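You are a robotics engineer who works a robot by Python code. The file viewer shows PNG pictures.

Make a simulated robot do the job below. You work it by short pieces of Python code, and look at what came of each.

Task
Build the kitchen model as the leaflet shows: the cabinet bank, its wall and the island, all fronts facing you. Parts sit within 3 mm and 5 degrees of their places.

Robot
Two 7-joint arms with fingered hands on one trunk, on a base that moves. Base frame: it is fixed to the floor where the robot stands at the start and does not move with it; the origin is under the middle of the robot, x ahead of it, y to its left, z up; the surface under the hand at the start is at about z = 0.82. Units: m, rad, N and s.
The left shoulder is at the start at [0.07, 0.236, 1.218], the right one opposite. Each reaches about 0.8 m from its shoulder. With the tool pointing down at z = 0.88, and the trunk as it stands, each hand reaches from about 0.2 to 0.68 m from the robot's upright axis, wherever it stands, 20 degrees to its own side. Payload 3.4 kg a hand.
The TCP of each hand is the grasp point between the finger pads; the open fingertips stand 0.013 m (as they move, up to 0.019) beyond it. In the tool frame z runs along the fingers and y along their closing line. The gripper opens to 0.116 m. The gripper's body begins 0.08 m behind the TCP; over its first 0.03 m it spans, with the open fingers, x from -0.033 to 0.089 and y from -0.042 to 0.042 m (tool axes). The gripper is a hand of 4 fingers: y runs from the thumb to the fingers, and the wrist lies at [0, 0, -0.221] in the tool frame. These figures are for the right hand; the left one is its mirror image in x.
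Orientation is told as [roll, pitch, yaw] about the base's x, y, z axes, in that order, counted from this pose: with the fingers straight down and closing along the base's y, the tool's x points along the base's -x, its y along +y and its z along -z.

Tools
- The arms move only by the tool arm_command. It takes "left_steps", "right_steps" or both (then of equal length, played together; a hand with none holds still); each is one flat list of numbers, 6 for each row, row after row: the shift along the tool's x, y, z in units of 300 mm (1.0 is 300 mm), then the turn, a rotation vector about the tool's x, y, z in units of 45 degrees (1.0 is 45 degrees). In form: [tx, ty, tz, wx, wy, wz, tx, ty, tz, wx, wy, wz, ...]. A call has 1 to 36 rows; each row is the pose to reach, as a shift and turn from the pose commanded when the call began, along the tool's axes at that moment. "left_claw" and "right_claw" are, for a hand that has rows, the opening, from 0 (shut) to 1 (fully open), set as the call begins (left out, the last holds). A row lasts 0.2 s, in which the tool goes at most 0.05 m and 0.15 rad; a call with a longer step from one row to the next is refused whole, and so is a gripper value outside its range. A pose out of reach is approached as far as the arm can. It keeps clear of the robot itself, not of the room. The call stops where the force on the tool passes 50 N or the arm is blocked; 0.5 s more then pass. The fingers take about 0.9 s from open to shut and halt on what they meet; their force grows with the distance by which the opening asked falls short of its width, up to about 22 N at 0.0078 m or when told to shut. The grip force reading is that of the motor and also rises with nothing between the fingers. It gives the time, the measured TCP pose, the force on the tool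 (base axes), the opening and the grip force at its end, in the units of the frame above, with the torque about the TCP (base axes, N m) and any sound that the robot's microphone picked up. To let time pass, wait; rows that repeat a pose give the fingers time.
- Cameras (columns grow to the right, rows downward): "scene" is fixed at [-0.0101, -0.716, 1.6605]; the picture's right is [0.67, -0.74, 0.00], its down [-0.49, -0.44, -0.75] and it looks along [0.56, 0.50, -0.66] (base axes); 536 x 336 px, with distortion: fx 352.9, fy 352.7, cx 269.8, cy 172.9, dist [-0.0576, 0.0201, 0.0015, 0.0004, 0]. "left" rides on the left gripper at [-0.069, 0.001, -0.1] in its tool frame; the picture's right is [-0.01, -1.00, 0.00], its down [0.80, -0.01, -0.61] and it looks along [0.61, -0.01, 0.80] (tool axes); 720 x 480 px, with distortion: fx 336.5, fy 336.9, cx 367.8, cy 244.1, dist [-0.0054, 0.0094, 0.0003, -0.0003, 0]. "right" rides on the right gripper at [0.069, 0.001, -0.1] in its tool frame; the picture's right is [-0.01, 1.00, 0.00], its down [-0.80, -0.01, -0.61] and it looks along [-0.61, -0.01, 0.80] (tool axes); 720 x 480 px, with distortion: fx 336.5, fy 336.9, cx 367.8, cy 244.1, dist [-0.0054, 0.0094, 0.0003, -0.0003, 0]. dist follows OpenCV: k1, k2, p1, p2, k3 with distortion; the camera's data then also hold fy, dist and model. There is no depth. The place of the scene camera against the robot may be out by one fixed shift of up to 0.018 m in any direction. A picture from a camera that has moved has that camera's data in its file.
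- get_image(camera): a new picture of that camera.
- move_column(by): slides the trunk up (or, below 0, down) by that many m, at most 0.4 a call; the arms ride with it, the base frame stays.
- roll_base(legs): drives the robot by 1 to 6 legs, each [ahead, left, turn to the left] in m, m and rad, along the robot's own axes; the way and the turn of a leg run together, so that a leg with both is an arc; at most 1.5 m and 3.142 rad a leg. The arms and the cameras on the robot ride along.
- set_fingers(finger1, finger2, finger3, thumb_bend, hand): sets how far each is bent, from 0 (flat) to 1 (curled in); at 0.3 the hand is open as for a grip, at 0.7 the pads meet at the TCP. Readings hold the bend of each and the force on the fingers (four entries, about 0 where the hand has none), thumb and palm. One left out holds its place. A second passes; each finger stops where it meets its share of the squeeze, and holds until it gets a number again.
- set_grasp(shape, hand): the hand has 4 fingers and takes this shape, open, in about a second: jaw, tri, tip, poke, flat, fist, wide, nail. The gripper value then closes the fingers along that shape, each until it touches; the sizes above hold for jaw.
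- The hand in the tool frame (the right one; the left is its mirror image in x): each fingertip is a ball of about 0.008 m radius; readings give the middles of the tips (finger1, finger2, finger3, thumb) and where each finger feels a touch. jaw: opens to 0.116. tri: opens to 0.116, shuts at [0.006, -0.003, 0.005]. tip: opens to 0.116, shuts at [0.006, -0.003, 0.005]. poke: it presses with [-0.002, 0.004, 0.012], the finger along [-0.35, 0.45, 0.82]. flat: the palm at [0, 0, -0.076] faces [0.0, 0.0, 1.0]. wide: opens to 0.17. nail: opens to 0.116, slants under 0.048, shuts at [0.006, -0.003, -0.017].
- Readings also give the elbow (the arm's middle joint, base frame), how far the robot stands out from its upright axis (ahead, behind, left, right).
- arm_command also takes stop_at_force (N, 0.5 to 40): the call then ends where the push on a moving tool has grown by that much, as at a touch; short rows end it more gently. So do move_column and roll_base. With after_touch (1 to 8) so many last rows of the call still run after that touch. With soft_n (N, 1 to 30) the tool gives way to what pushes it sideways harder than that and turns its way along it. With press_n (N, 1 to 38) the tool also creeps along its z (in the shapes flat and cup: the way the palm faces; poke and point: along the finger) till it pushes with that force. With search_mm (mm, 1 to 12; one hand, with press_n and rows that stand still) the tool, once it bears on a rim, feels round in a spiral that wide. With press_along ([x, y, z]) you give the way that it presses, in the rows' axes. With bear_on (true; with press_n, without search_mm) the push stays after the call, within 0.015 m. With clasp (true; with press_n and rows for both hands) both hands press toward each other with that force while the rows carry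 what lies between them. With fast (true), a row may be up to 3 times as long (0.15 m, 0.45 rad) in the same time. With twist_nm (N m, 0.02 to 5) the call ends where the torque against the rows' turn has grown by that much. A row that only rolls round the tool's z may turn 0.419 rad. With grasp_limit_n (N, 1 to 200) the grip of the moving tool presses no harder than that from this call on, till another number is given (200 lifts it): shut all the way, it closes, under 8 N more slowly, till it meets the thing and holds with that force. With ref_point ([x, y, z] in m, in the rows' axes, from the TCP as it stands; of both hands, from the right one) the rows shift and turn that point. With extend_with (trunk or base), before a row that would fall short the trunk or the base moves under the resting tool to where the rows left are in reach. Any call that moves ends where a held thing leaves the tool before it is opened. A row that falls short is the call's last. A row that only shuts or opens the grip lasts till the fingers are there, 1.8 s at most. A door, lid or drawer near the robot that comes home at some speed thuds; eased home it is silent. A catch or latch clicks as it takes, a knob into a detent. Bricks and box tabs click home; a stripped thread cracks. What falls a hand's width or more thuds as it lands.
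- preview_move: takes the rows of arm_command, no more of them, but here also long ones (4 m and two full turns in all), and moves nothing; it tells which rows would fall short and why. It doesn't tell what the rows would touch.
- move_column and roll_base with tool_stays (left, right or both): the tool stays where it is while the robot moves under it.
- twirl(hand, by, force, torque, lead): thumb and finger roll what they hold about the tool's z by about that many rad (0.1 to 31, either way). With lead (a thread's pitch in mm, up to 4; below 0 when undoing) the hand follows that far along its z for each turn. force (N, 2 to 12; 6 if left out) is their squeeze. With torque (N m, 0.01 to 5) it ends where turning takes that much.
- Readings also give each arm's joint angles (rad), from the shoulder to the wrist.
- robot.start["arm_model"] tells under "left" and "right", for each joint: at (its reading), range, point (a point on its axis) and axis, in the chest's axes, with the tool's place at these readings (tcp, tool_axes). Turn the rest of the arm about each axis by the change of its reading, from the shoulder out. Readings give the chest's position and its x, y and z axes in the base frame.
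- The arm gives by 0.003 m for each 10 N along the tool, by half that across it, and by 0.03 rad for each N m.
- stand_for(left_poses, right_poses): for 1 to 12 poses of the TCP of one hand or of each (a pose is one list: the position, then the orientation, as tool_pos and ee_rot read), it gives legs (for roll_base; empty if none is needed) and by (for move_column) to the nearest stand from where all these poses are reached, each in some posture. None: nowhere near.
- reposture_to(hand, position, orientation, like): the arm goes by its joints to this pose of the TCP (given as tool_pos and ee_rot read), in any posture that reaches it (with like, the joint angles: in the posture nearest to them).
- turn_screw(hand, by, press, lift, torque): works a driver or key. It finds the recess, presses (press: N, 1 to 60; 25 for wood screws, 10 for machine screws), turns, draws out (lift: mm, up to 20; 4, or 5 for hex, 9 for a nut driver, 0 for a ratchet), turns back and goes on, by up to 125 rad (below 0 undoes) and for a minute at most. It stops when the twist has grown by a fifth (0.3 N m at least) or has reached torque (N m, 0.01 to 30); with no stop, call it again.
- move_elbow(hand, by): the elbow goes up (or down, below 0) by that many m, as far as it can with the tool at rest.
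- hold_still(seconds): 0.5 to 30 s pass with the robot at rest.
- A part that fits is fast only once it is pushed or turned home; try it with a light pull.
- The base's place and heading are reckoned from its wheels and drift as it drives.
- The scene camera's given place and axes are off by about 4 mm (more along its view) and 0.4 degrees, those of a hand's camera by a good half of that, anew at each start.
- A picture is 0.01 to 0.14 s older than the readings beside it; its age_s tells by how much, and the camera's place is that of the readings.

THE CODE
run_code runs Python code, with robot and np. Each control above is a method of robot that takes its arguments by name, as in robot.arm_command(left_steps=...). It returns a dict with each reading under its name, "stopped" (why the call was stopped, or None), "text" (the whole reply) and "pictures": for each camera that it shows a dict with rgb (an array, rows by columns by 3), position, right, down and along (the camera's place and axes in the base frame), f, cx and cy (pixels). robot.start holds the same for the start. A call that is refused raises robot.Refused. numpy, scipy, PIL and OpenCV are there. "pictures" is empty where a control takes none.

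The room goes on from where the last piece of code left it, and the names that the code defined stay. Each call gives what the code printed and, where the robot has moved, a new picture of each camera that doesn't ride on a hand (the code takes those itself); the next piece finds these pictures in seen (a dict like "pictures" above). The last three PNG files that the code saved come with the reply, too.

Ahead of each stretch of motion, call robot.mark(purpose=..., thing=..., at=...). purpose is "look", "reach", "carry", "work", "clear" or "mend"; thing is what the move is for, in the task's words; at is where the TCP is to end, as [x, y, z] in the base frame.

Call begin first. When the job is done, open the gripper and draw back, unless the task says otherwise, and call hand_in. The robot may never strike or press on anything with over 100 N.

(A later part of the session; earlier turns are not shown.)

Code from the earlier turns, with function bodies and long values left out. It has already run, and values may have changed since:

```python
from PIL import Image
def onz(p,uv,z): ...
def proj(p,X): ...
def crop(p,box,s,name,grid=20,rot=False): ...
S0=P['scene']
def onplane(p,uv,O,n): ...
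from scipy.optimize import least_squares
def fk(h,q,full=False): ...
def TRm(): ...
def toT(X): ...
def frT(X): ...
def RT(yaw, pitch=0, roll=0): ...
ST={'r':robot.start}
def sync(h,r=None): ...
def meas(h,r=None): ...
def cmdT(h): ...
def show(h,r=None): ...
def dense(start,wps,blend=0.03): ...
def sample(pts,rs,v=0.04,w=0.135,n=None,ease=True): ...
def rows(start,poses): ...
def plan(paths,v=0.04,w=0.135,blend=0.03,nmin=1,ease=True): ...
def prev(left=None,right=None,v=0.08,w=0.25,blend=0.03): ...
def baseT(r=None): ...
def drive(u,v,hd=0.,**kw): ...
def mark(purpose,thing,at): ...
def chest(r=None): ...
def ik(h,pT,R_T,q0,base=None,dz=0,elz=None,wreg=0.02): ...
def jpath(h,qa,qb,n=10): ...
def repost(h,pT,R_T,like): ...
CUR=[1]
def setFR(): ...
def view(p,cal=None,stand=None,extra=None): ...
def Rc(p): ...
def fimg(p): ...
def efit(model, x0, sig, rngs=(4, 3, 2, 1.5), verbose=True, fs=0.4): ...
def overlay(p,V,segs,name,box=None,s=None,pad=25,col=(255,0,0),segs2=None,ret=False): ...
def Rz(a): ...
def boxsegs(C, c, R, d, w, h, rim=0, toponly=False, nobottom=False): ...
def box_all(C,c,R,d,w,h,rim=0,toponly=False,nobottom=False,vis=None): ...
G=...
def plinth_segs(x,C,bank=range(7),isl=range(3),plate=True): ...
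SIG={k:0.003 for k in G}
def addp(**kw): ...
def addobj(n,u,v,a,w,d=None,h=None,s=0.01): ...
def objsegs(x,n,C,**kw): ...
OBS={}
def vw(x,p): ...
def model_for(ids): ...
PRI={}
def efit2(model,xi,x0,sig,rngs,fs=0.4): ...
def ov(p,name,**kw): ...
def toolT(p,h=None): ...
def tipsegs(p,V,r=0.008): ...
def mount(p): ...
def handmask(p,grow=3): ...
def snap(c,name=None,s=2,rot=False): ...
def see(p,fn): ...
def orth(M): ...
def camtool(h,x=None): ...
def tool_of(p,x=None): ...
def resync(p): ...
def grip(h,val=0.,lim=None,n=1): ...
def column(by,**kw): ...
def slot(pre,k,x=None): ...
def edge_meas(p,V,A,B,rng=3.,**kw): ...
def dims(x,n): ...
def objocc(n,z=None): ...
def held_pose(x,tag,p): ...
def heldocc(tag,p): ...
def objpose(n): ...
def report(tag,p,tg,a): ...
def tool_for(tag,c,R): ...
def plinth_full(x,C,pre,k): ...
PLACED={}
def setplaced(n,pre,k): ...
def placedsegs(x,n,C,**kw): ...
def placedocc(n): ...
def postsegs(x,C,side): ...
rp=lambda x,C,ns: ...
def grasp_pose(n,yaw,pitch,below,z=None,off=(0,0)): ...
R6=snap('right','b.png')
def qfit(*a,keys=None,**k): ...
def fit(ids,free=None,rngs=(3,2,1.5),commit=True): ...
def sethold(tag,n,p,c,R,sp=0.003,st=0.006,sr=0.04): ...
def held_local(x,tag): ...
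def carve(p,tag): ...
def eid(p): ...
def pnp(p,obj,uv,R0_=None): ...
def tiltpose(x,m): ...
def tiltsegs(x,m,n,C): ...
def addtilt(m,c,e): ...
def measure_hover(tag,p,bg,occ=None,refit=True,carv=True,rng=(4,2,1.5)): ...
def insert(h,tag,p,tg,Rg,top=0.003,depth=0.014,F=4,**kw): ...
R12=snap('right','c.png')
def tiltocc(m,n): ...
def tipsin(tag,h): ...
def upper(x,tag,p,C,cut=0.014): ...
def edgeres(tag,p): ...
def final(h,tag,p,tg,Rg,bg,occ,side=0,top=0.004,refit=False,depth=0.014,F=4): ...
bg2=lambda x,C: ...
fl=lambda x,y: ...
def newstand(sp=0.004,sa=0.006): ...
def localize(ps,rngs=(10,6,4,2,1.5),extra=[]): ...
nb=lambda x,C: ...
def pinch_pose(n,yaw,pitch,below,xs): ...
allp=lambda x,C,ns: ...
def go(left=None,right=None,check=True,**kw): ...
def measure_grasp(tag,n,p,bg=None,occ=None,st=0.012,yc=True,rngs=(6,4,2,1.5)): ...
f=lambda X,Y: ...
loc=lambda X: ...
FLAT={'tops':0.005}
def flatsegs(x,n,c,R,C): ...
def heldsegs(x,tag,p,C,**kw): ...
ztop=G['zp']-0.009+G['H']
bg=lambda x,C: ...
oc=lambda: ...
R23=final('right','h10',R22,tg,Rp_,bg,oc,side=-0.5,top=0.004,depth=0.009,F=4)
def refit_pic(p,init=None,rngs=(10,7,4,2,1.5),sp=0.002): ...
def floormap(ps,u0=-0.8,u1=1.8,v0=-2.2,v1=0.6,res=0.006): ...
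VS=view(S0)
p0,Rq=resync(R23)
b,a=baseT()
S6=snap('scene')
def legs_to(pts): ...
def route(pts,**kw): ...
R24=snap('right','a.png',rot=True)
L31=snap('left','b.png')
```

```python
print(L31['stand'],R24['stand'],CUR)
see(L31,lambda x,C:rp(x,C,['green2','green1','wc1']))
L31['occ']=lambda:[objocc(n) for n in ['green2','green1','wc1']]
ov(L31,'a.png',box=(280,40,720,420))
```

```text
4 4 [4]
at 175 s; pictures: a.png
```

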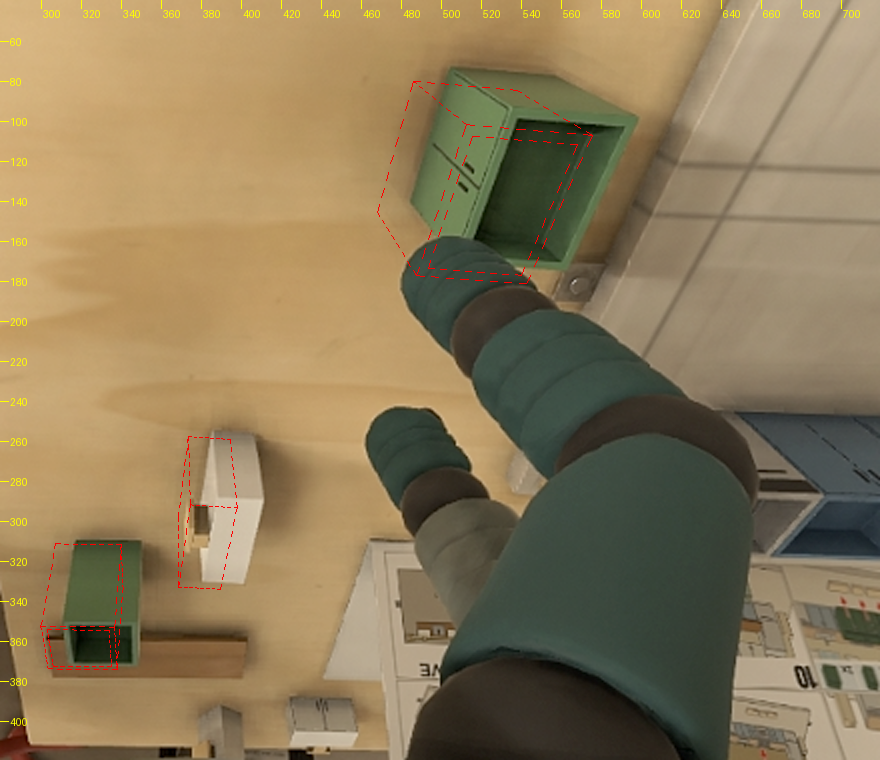

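```python
def corners(n,z=None):
    d,w,h=dims(G,n); c,R=objpose(n)
    return np.array([c+R@[a*d/2,b*w/2,k*h] for k in (0,1) for a in (1,-1) for b in (1,-1)])
def seed(p,names,pairs):
    X=np.vstack([corners(n) for n in names]); V=vw(G,p); q=proj(V,X)
    P3=np.array([X[np.argmin(np.linalg.norm(q-a,axis=1))] for a,b in pairs]); U=np.array([b for a,b in pairs],float)
    k=p['stand']; ks=[f's{k}_{i}' for i in range(3)]
    def f(z):
        x=dict(G); x.update(zip(ks,z)); return (proj(vw(x,p),P3)-U).ravel()
    s=least_squares(f,[G[q_] for q_ in ks]); print(s.x,s.fun.round(1)); G.update(zip(ks,s.x))
    for q_ in ks: PRI[q_]=G[q_]
seed(L31,['green2','green1','wc1'],[((576,106),(598,97)),((513,101),(536,93)),((487,80),(505,73)),((300,352),(312,352)),((338,353),(349,352)),((398,293),(411,288))])
see(L31,lambda x,C:rp(x,C,['green2','green1','wc1'])+allp(x,C,['dish','blue2']))
L31['occ']=lambda:[objocc(n) for n in ['green2','green1','wc1']]+[placedocc(n) for n in PLACED]
localize([L31],rngs=(4,3,2,1.5)); print([round(G[eid(L31)+str(i)],4) for i in range(6)])
ov(L31,'a.png',box=(280,40,720,420)); print(baseT(),np.degrees(baseT()[1]))
crop(R24,(320,100,480,400),4,'b.png',rot=False)
```

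```text
[-0.0028  0.0143 -0.3711] [ 0.9  0.9 -1.  -0.2 -0.9 -0.5 -0.  -1.8  0.  -1.5  1.1  1.7]
n 606 med px 0.21
stand 4 tool shift mm [  7.7 -14.6  -0. ] dheading deg 0.02
[np.float64(-0.0), np.float64(-0.0001), np.float64(0.0001), np.float64(-0.002), np.float64(0.0007), np.float64(0.0005)]
(array([ 0.6856, -0.7268]), 1.5928680101927006) 91.26461430544315
at 175 s; pictures: a.png, b.png
```

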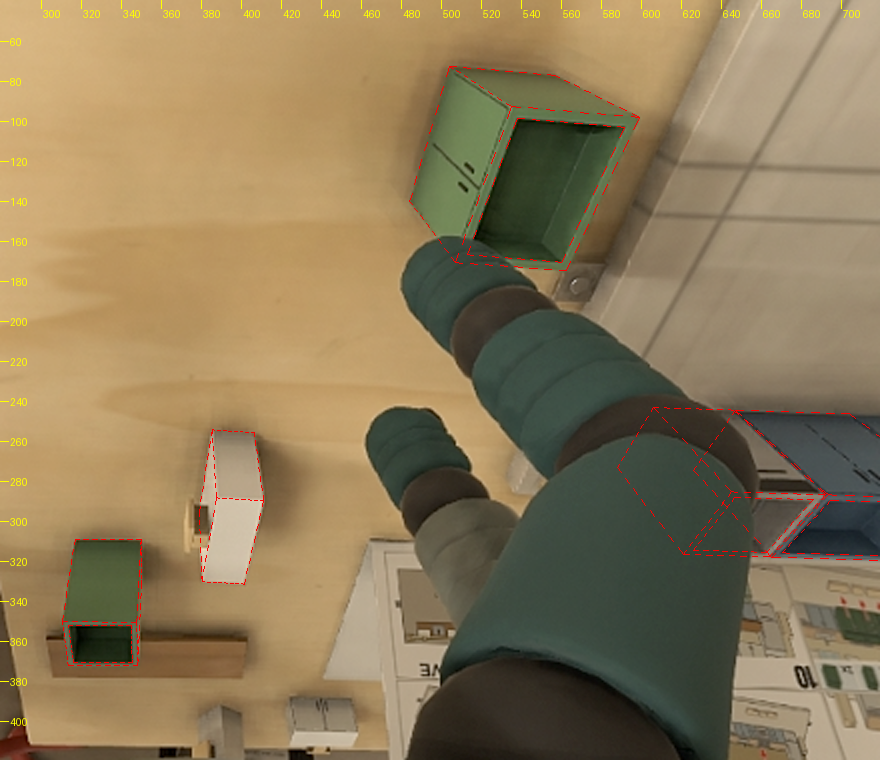

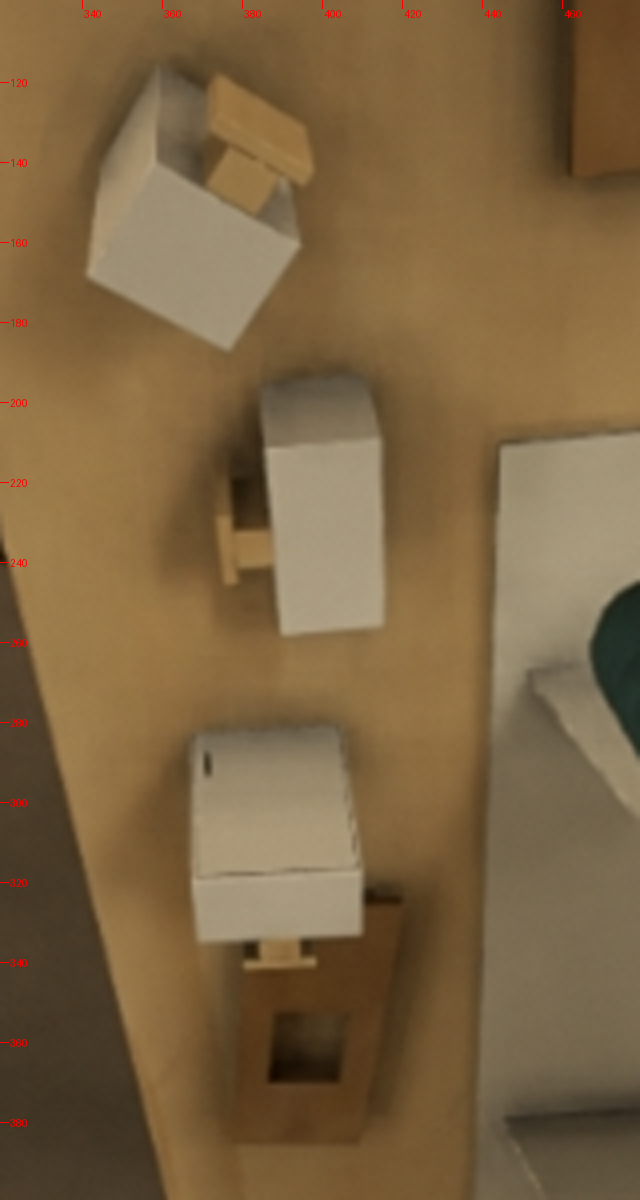

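```python
V=vw(G,R24)
def box_from(V,top,bot):
    # top: 4 corners in order; bot: list of (index, uv) bottom corners
    def f(z):
        T=onz(V,np.array(top,float),z[0]); return np.concatenate([proj(V,np.r_[T[i][:2],G['zt']])[0]-uv for i,uv in bot])
    s=least_squares(f,[0.88]); T=onz(V,np.array(top,float),s.x[0])
    print('h',round(s.x[0]-G['zt'],4),'c',T.mean(0).round(4),'sides',[round(float(np.linalg.norm(T[(i+1)%4]-T[i])),4) for i in range(4)],'dirs',[round(float(np.degrees(np.arctan2(*(T[(i+1)%4]-T[i])[1::-1]))),1) for i in range(4)],s.fun.round(1)); return T
box_from(V,[(358.5,139.5),(341,168.3),(377,187),(394.5,160.5)],[(0,(360,115.5))])
box_from(V,[(386,211.5),(414.5,208.7),(415.5,255.7),(389.5,258.2)],[(0,(384.5,196)),(1,(410,193))])
box_from(V,[(367.3,319),(409.8,316.5),(410,333),(369,335)],[(0,(367,284)),(1,(404,281))])
print(onz(V,np.array([(420,324),(409,385),(377.5,385.5),(388,352.5),(406.5,352),(404,370),(386.5,370)],float),G['zt']+0.0116))
print(onz(V,np.array([(463,144),(526,135.5),(467,0),(545,0)],float),G['zt']+0.0116))
V=vw(G,L31); print(onz(V,np.array([(303,358),(306,378.5),(402,378.5),(403,360)],float),G['zt']+0.0116))
crop(L31,(290,340,470,420),7,'a.png',rot=True)
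crop(L31,(350,240,430,340),9,'b.png',rot=False)
```

```text
h 0.0613 c [ 0.961  -0.2697  0.8821] sides [0.0279, 0.034, 0.0272, 0.0333] dirs [51.5, 143.2, -126.9, -37.9] [-0.4 -0. ]
h 0.0317 c [ 0.9371 -0.1751  0.8526] sides [0.0281, 0.0599, 0.0285, 0.0602] dirs [179.5, 89.0, -0.0, -91.3] [ 0.  -0.3  1.   0. ]
h 0.0585 c [ 0.9606 -0.0638  0.8793] sides [0.0491, 0.03, 0.0495, 0.0293] dirs [177.8, 87.9, -2.9, -92.9] [ 0.1 -0.4  1.   0.2]
[[ 0.9196 -0.0048  0.8324]
 [ 0.9419  0.1497  0.8324]
 [ 0.9943  0.1444  0.8324]
 [ 0.9692  0.0552  0.8324]
 [ 0.9415  0.0575  0.8324]
 [ 0.9478  0.1046  0.8324]
 [ 0.9755  0.101   0.8324]]
[[ 0.8732 -0.257   0.8324]
 [ 0.8162 -0.2581  0.8324]
 [ 0.8758 -0.3663  0.8324]
 [ 0.8189 -0.3592  0.8324]]
[[ 0.8187 -0.4271  0.8324]
 [ 0.8816 -0.4266  0.8324]
 [ 0.8754 -0.2549  0.8324]
 [ 0.8183 -0.2591  0.8324]]
at 175 s; pictures: a.png, b.png
```

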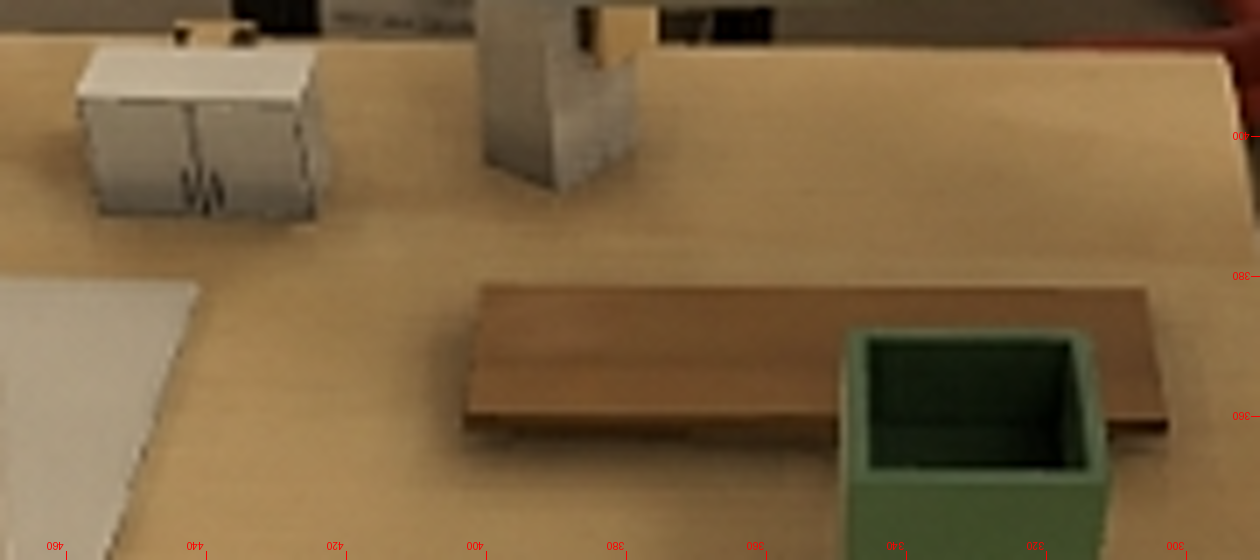

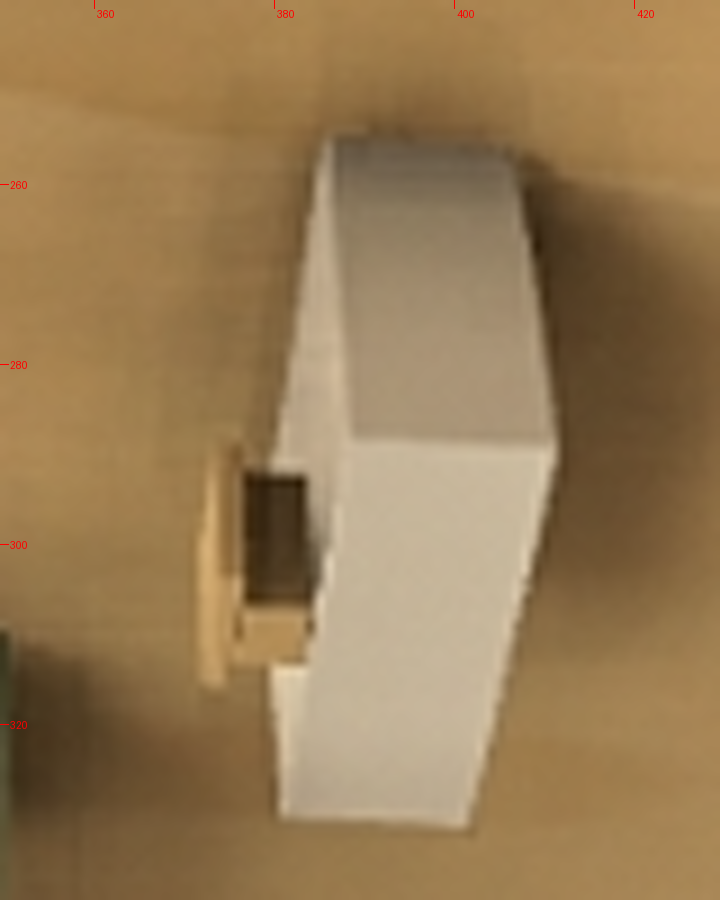

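```python
addobj('wc0',0.9371,-0.1751,-1,0.060,0.028,0.032)
addobj('wc3',0.961,-0.2697,-128,0.0335,0.028,0.062)
addobj('wc4',0.9606,-0.0638,87.5,0.049,0.028,0.062)
addobj('topl',0.9570,0.0710,-8,0.155,0.0539,0.0116); FLAT['topl']=0.005
addp(topl_hx=(0.0025,0.002),topl_hy=(0.005,0.003),topl_hd=(0.029,0.002),topl_hw=(0.046,0.002))
addobj('topi',0.847,-0.342,0,0.169,0.057,0.0116); FLAT['topi']=0.005
SIG['topl_h']=SIG['topi_h']=0.0003; SIG['topl_d']=0.0005
def fl(x,C,ns): return sum([flatsegs(x,n,np.array([x[n+'_u'],x[n+'_v'],x['zt']]),Rz(x[n+'_a']),C) for n in ns],[])
def flocc(n):
    d,w,h=dims(G,n); return (np.array([G[n+'_u'],G[n+'_v'],G['zt']+h-0.0025]),Rz(G[n+'_a']),np.array([d,w,0.005])/2)
see(R24,lambda x,C:rp(x,C,['wc0','wc3','wc4'])+fl(x,C,['topl','topi']))
R24['occ']=lambda:[objocc(n) for n in ['wc0','wc3','wc4']]
OBS[L31['id']]=(L31,lambda x,C:rp(x,C,['green2','green1','wc1','wc0','wc3'])+allp(x,C,['dish','blue2'])+fl(x,C,['topi']))
L31['occ']=lambda:[objocc(n) for n in ['green2','green1','wc1','wc0','wc3']]+[placedocc(n) for n in PLACED]
qfit([R24['id'],L31['id']],free=['wc0','wc3','wc4','topl','topi',eid(R24),eid(L31)],rngs=(4,3,2,1.5),keys=['wc','top'])
ov(R24,'a.png',box=(320,0,560,400)); ov(L31,'b.png',box=(290,240,470,420))
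```

```text
n 1059 med px 0.17 wc0_u=0.9387(0.5) wc0_v=-0.1765(0.5) wc0_a=-0.86deg(0.40) wc0_w=0.0598(0.4) wc0_d=0.0285(0.3) wc0_h=0.0339(0.4) wc3_u=0.9627(0.5) wc3_v=-0.2694(0.5) wc3_a=-128.17deg(0.55) wc3_w=0.0337(0.3) wc3_d=0.0279(0.8) wc3_h=0.0614(0.9) wc4_u=0.9621(0.6) wc4_v=-0.0649(1.1) wc4_a=87.01deg(0.96) wc4_w=0.0493(0.4) wc4_d=0.0290(0.9) wc4_h=0.0600(0.9) topl_u=0.9587(0.7) topl_v=0.0725(1.3) topl_a=-8.30deg(0.33) topl_w=0.1538(1.5) topl_d=0.0538(0.3) topl_h=0.0116(0.3) topl_hx=0.0000(0.4) topl_hy=0.0076(0.9) topl_hd=0.0284(0.6) topl_hw=0.0463(1.0) topi_u=0.8481(0.5) topi_v=-0.3427(0.3) topi_a=1.58deg(0.24) topi_w=0.1691(0.6) topi_d=0.0565(0.2) topi_h=0.0120(0.2)
at 175 s; pictures: a.png, b.png
```

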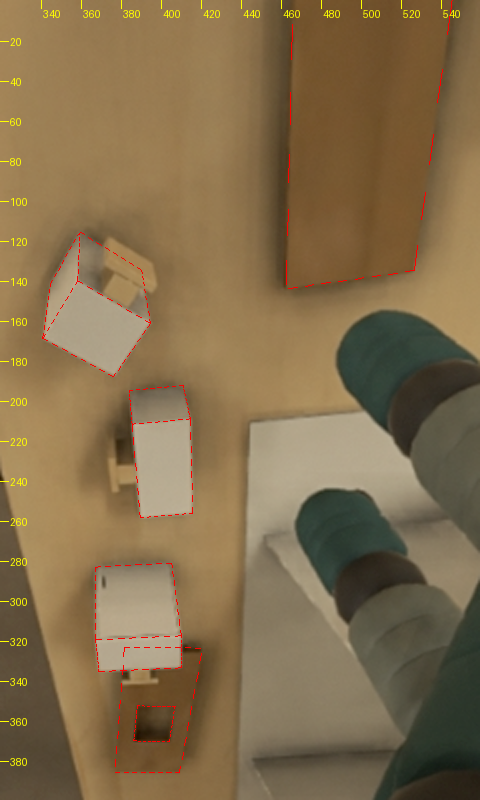

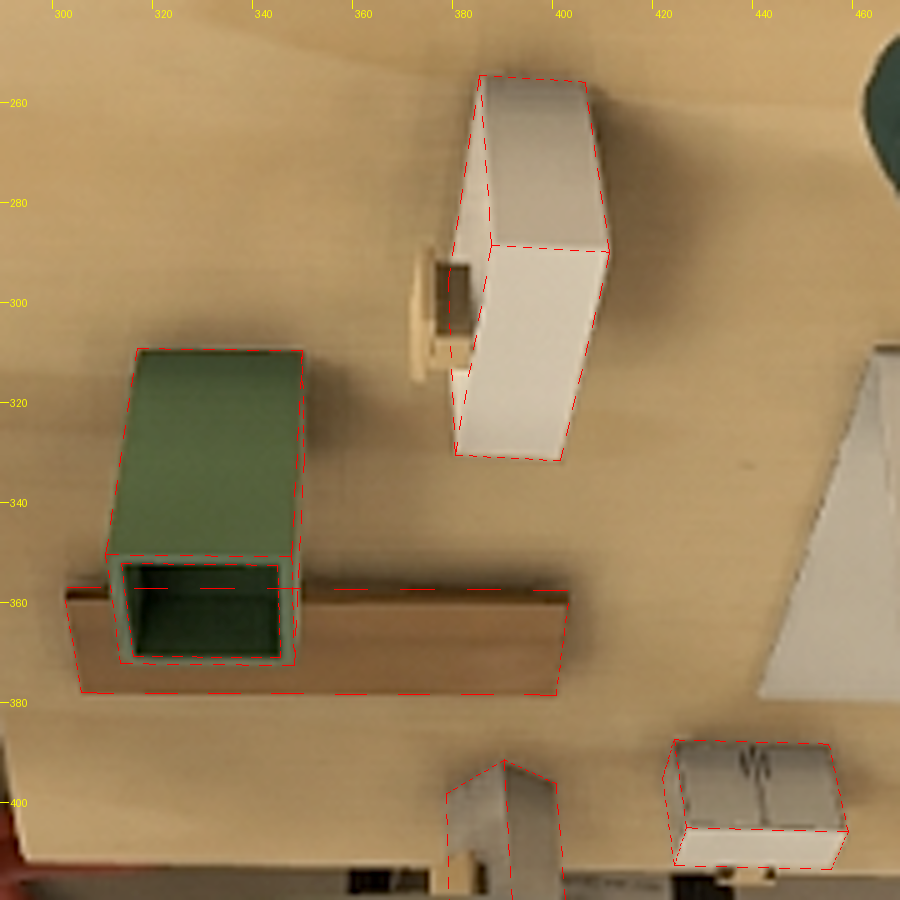

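```python
S7=snap('scene'); VS7=vw(G,S7)
crop(S7,(380,250,536,336),8,'a.png')
for v_ in (-0.44,-0.42,-0.40):
    print(v_,onplane(VS7,np.array([(447,301),(424,335),(428,312),(408,335)],float),[0,v_,0],np.array([0,1.,0])).round(3).tolist())
print(onz(VS7,np.array([(489,270),(400,321)],float),G['zt']))
q0=np.array(ST['r']['right_joint angles']); print(q0, ST['r']['right_elbow'] if 'right_elbow' in ST['r'] else [k for k in ST['r']])
for base in [(0.70,-0.52,90),(0.72,-0.52,90),(0.72,-0.54,90)]:
    for dz in (0,-0.06):
        print(base,dz,ik('right',[0.955,0.047,0.835],RT(81.7),q0,base=base,dz=dz))
```

```text
pic 69 scene
-0.44 [[0.952, -0.44, 0.698], [0.953, -0.44, 0.467], [0.875, -0.44, 0.7], [0.84, -0.44, 0.585]]
-0.42 [[1.013, -0.42, 0.614], [1.013, -0.42, 0.364], [0.929, -0.42, 0.616], [0.891, -0.42, 0.492]]
-0.4 [[1.074, -0.4, 0.53], [1.074, -0.4, 0.26], [0.983, -0.4, 0.532], [0.942, -0.4, 0.398]]
[[ 1.0408 -0.4563  0.8208]
 [ 0.7177 -0.4546  0.8208]]
[ 1.649  1.265 -1.536  2.094  1.642 -1.651 -0.604] [0.8887, -0.9145, 1.2321]
(0.7, -0.52, 90) 0 (array([ 1.301,  0.629, -1.663,  1.125,  1.479, -1.253, -0.905]), 0.0, 0.0, array([ 1.073, -0.217,  1.154]))
(0.7, -0.52, 90) -0.06 (array([ 1.404,  0.692, -1.639,  1.239,  1.507, -1.367, -0.868]), 0.0, 0.0, array([ 1.088, -0.22 ,  1.12 ]))
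(0.72, -0.52, 90) 0 (array([ 1.302,  0.592, -1.666,  1.128,  1.471, -1.258, -0.864]), 0.0, 0.0, array([ 1.084, -0.212,  1.153]))
(0.72, -0.52, 90) -0.06 (array([ 1.405,  0.654, -1.64 ,  1.242,  1.502, -1.37 , -0.827]), 0.0, 0.0, array([ 1.099, -0.214,  1.119]))
(0.72, -0.54, 90) 0 (array([ 1.301,  0.508, -1.653,  0.968,  1.495, -1.265, -0.944]), 0.0, 0.0, array([ 1.063, -0.222,  1.15 ]))
(0.72, -0.54, 90) -0.06 (array([ 1.404,  0.577, -1.632,  1.096,  1.517, -1.374, -0.897]), 0.0, 0.0, array([ 1.08 , -0.224,  1.117]))
at 175 s; pictures: a.png
```

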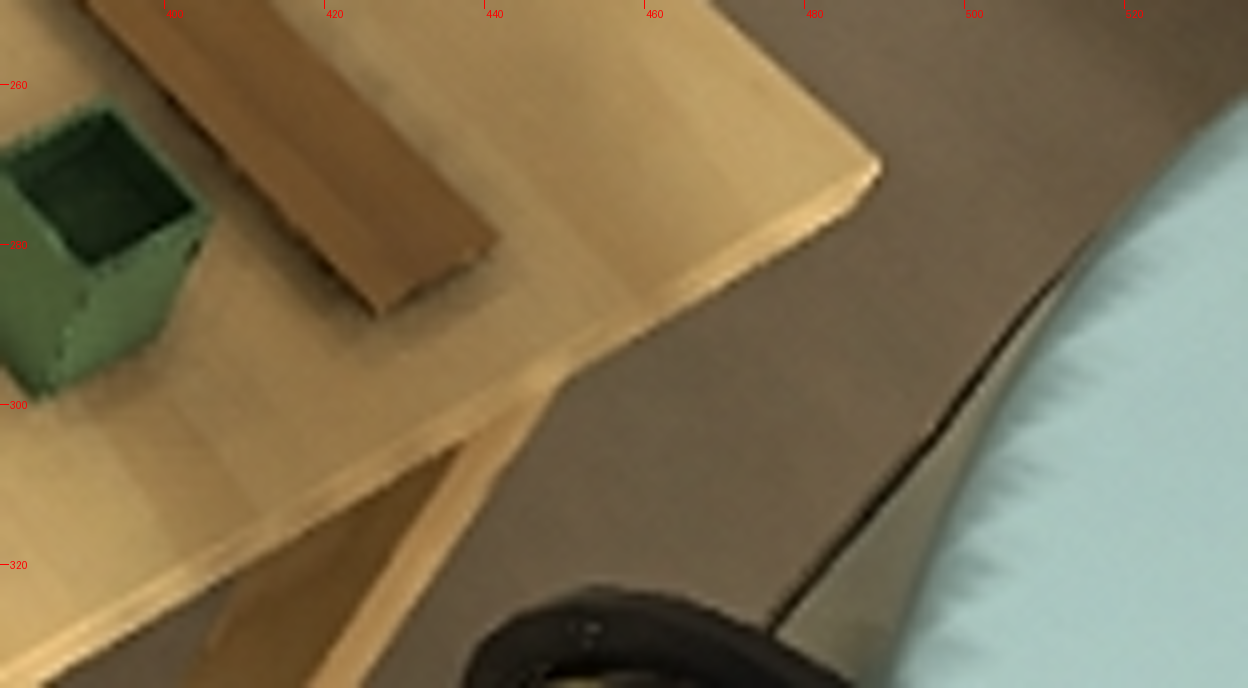

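```python
print(meas('right')[0],meas('left')[0])
mark('reach','long worktop',[0.955,0.047,0.835])
drive(0.69,-0.535,90)
newstand(0.008,0.012)
print(meas('right')[0],meas('left')[0])
R25=snap('right','r.png'); L32=snap('left','l.png')
```

```text
[ 0.959  -0.3133  1.0381] [ 0.3909 -0.3368  1.0574]
base (array([ 0.6943, -0.5393]), 1.5668680101927008) None
[ 0.9759 -0.1334  1.0376] [ 0.4075 -0.141   1.0578]
pic 70 right
pic 71 left
at 177 s; pictures: scene, r.png, l.png
```

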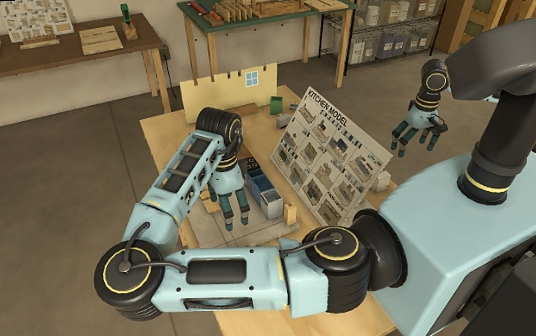

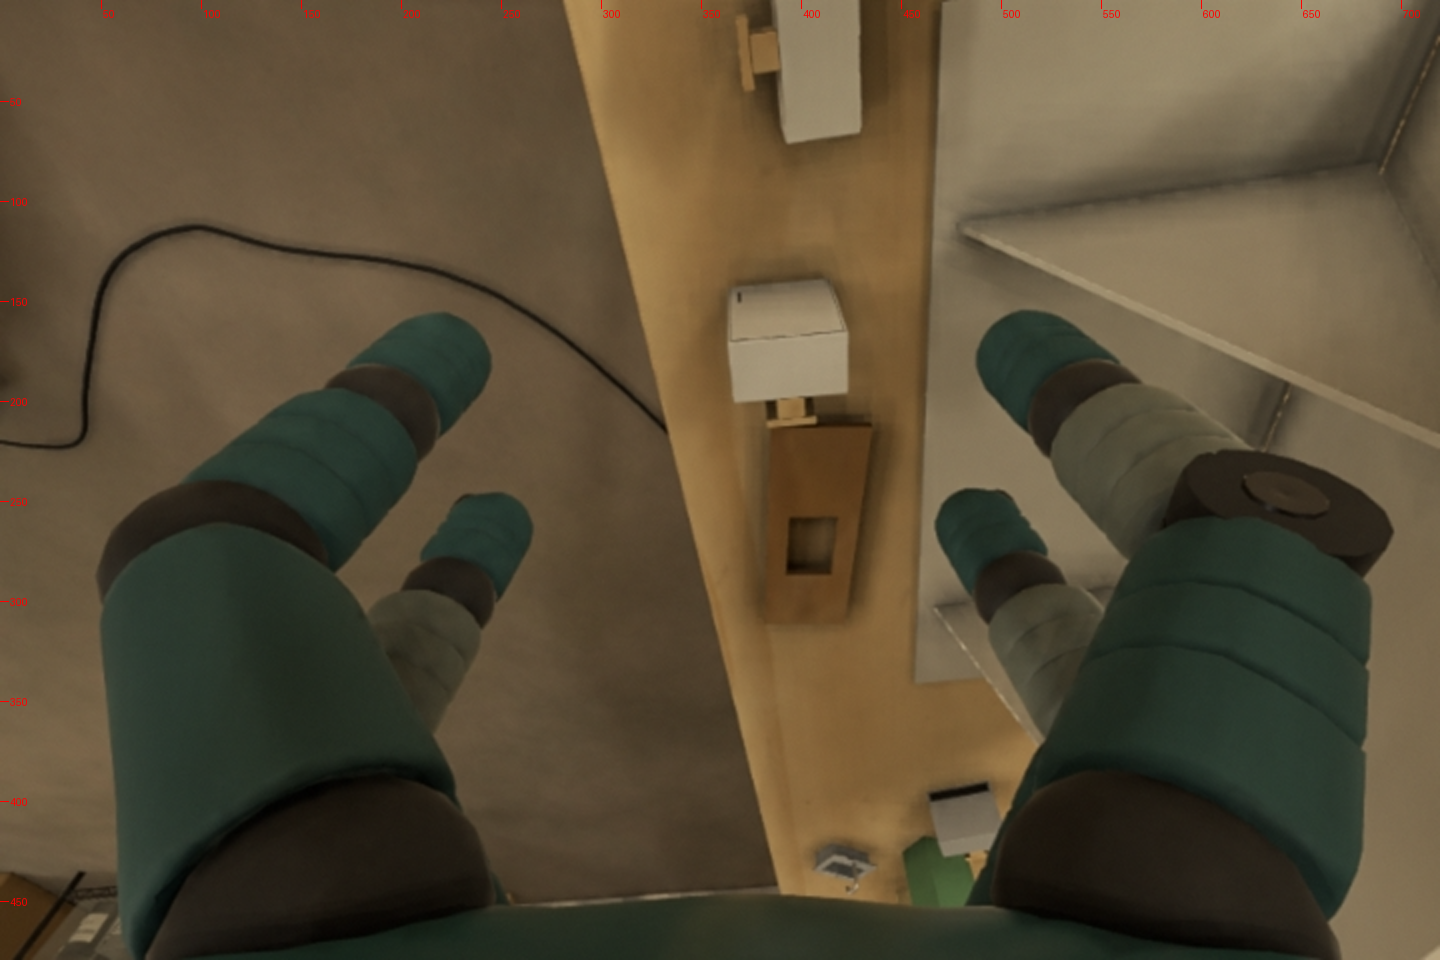

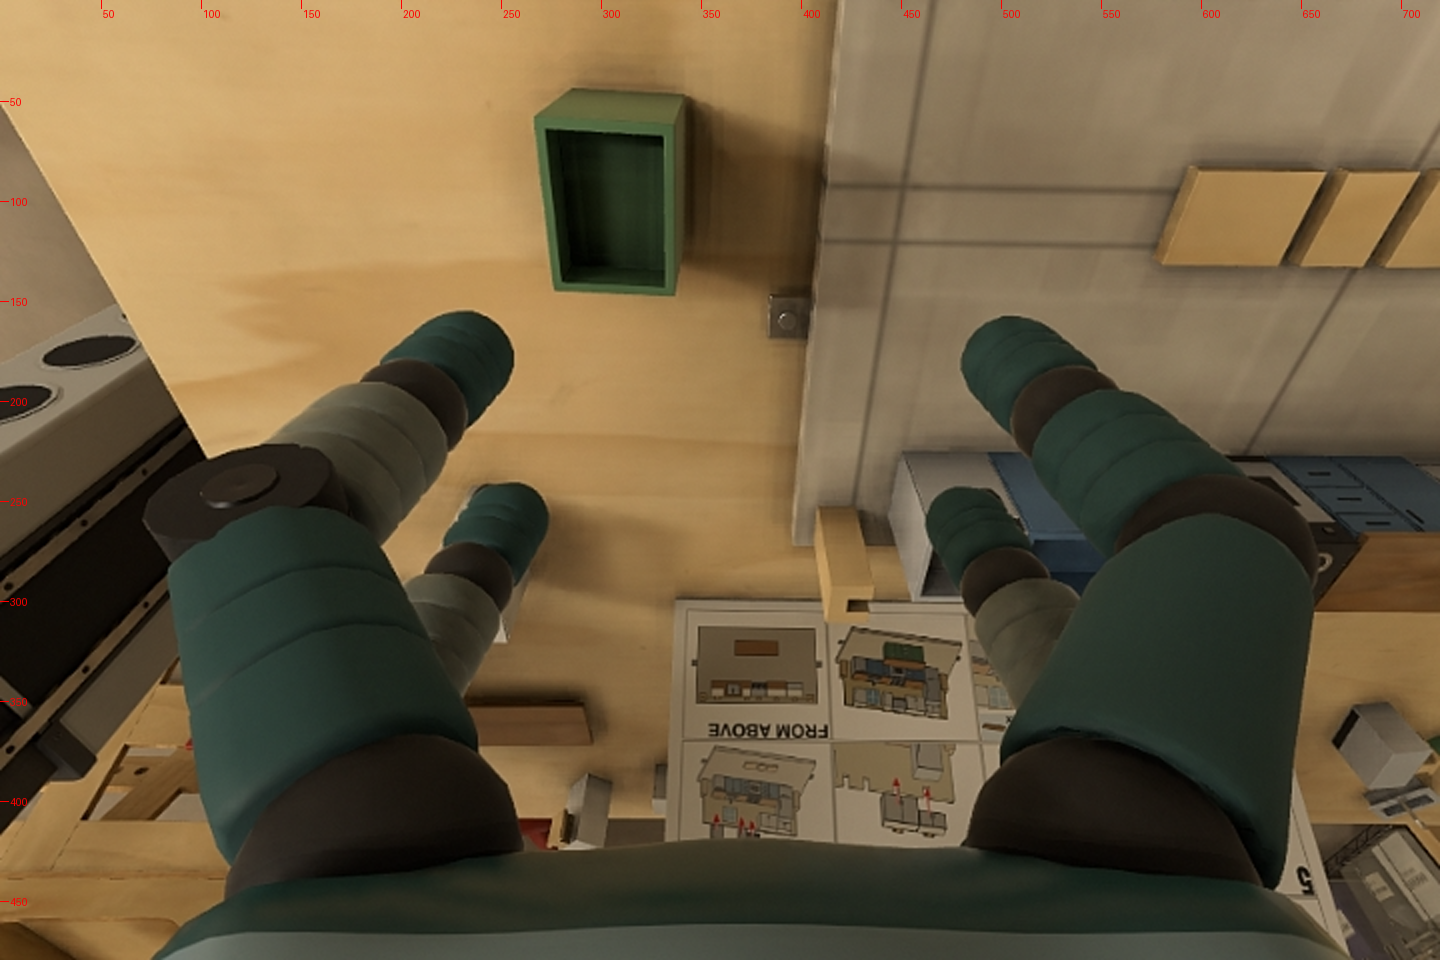

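```python
see(L32,lambda x,C:rp(x,C,['green2'])+allp(x,C,['dish','blue2','drawR','blue1'])+plinth_segs(x,C,[],range(3))+postsegs(x,C,'r'))
L32['occ']=lambda:[objocc('green2')]+[placedocc(n) for n in PLACED]
localize([L32],rngs=(8,6,4,2,1.5))
see(R25,lambda x,C:rp(x,C,['wc0','wc4'])+fl(x,C,['topl'])); R25['occ']=lambda:[objocc(n) for n in ['wc0','wc4']]
qfit([R24['id'],R25['id'],L31['id']],free=['wc0','wc4','topl',eid(R24),eid(R25)],rngs=(5,3,2,1.5),keys=['wc','top',eid(R25)])
ov(R25,'a.png',box=(340,0,470,330)); ov(L32,'b.png',box=(250,30,720,330)); print(baseT())
crop(L32,(330,290,520,430),7,'c.png',rot=True)
```

```text
n 726 med px 0.2
stand 5 tool shift mm [1.  3.5 0. ] dheading deg 0.05
n 1306 med px 0.17 wc0_u=0.9388(0.2) wc0_v=-0.1763(0.2) wc0_a=-0.93deg(0.26) wc0_w=0.0597(0.3) wc0_d=0.0283(0.1) wc0_h=0.0339(0.3) wc4_u=0.9622(1.6) wc4_v=-0.0662(1.7) wc4_a=86.55deg(2.71) wc4_w=0.0493(3.0) wc4_d=0.0290(3.0) wc4_h=0.0607(0.6) topl_u=0.9592(0.3) topl_v=0.0741(0.7) topl_a=-8.37deg(0.17) topl_w=0.1526(0.6) topl_d=0.0537(0.2) topl_h=0.0115(0.3) topl_hx=0.0001(0.2) topl_hy=0.0064(0.3) topl_hd=0.0284(0.4) topl_hw=0.0466(0.5)
(array([ 0.695 , -0.5361]), 1.565912993113473)
at 177 s; pictures: a.png, b.png, c.png
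```

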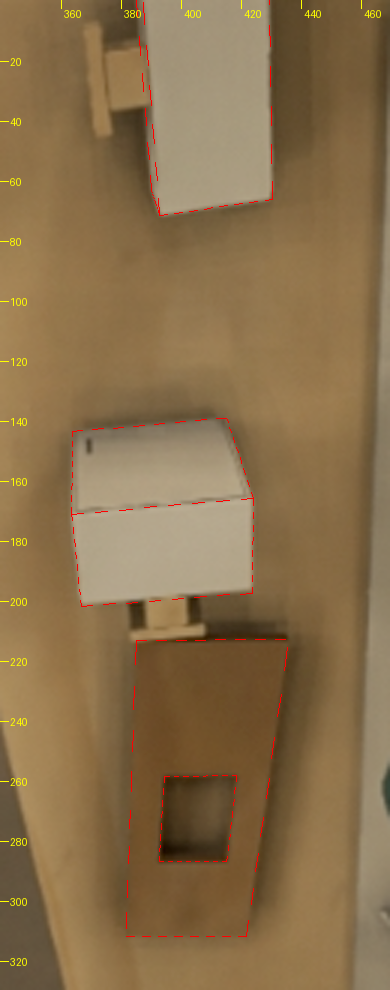

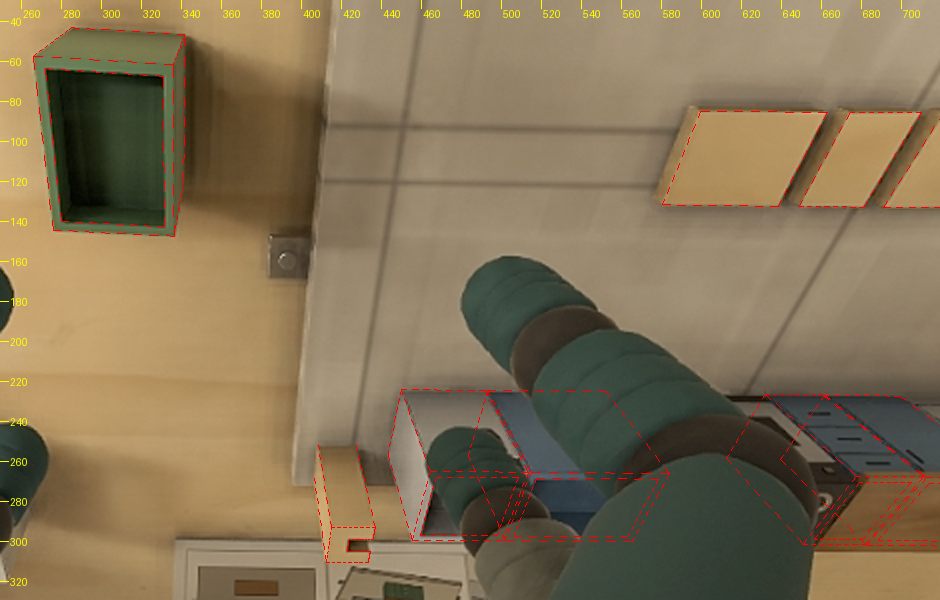

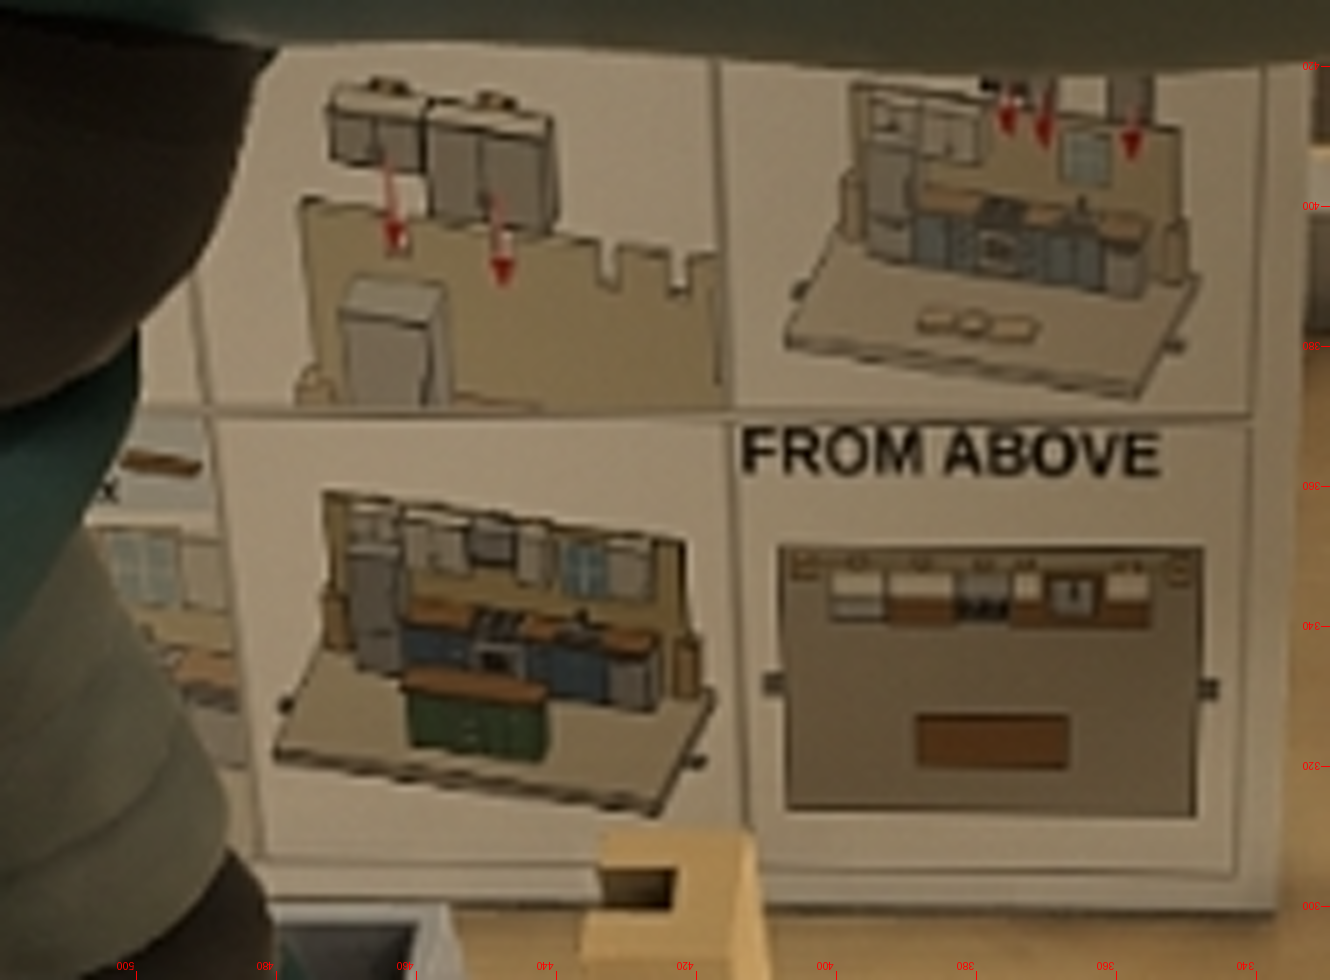

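```python
resync(R25)
c,R=objpose('topl'); gp=c+R@[0,-0.025,0]; gR=RT(90+np.degrees(G['topl_a']))
mark('reach','long worktop',gp+[0,0,0.013])
go(right=[(np.array([0.965,0.02,0.98]),gR),(gp+[0,0,0.05],gR)],v=0.035,blend=0.05,hold=1)
R26=snap('right','r.png'); print(toT(ST['r']['right_elbow']))
see(R26,lambda x,C:fl(x,C,['topl'])); R26['occ']=lambda:[]
ov(R26,'a.png',box=(150,0,600,430))
```

```text
tool by camera [ 0.9776 -0.1312  1.0385] [ 0.01 -0.26 81.77]
NOTE ["right joints allow a turn about the tool's z of: [4.014, -1.92]"]
right T [0.9548 0.0506 0.8705] rpy [-0.1  0.1 81.8] F [0.9 0.1 0.5] Tq [-0.05 -0.02 -0.04] open 0.0803 gf 0.2 q [1.349, 0.586, -1.616, 1.025, 1.497, -1.33, -0.983] stop None
pic 72 right
[ 1.0541 -0.2281  1.1678]
at 180 s; pictures: scene, r.png, a.png
```

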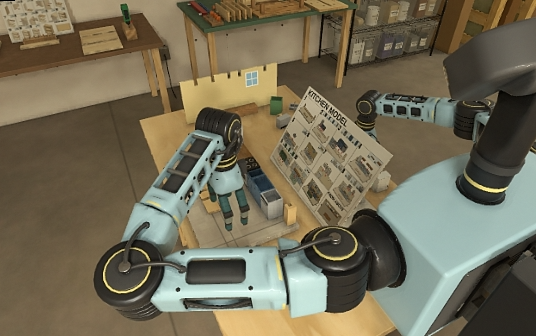

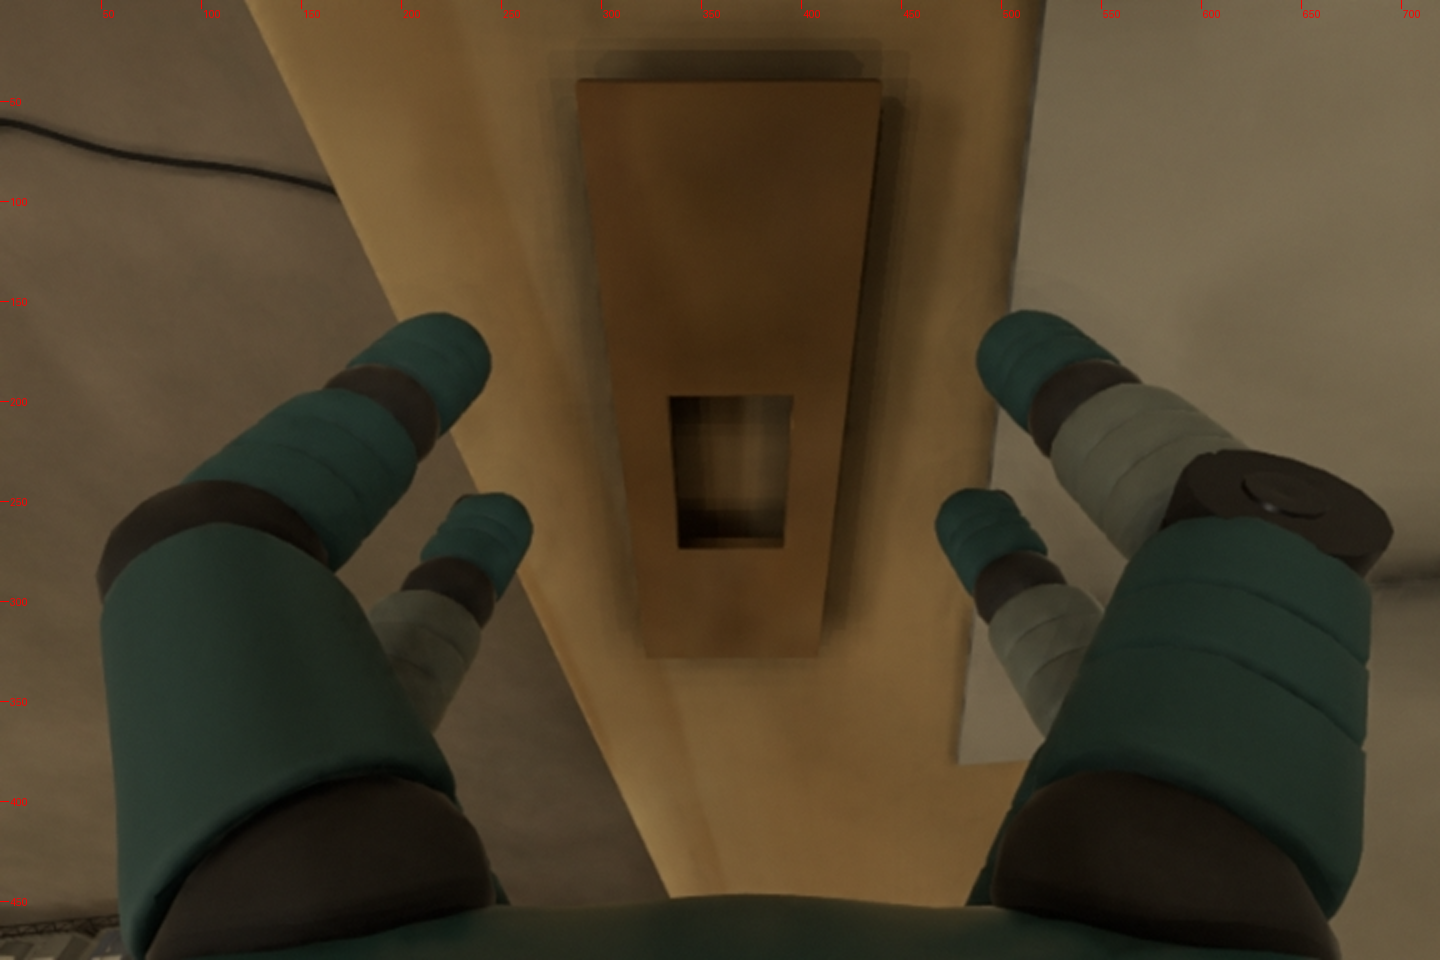

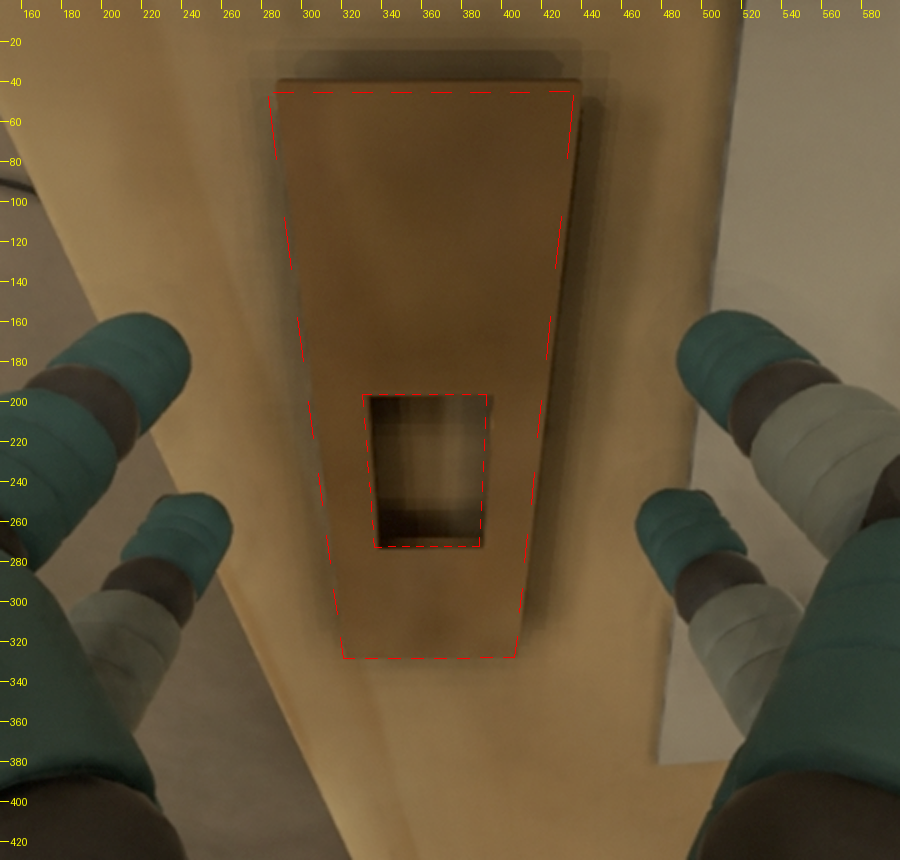

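```python
G['topl_w']=0.155; G['topl_v']-=0.0012
qfit([R25['id'],R26['id']],free=['topl',eid(R26),eid(R25)],rngs=(7,4,2,1.5),keys=['top'])
print([round(G[eid(R26)+str(i)],4) for i in range(6)])
ov(R26,'a.png',box=(250,20,470,350))
t,Rt=tool_of(R26); c,R=objpose('topl'); print(R.T@(t-c))
```

```text
n 535 med px 0.18 topl_u=0.9589(0.2) topl_v=0.0737(0.4) topl_a=-8.51deg(0.09) topl_w=0.1543(0.5) topl_d=0.0537(0.2) topl_h=0.0115(0.3) topl_hx=-0.0000(0.1) topl_hy=0.0076(0.1) topl_hd=0.0284(0.1) topl_hw=0.0470(0.2)
[np.float64(-0.0008), np.float64(0.0002), np.float64(0.0001), np.float64(0.0004), np.float64(0.0003), np.float64(0.0002)]
[ 0.0003 -0.0228  0.0497]
at 180 s; pictures: a.png
```

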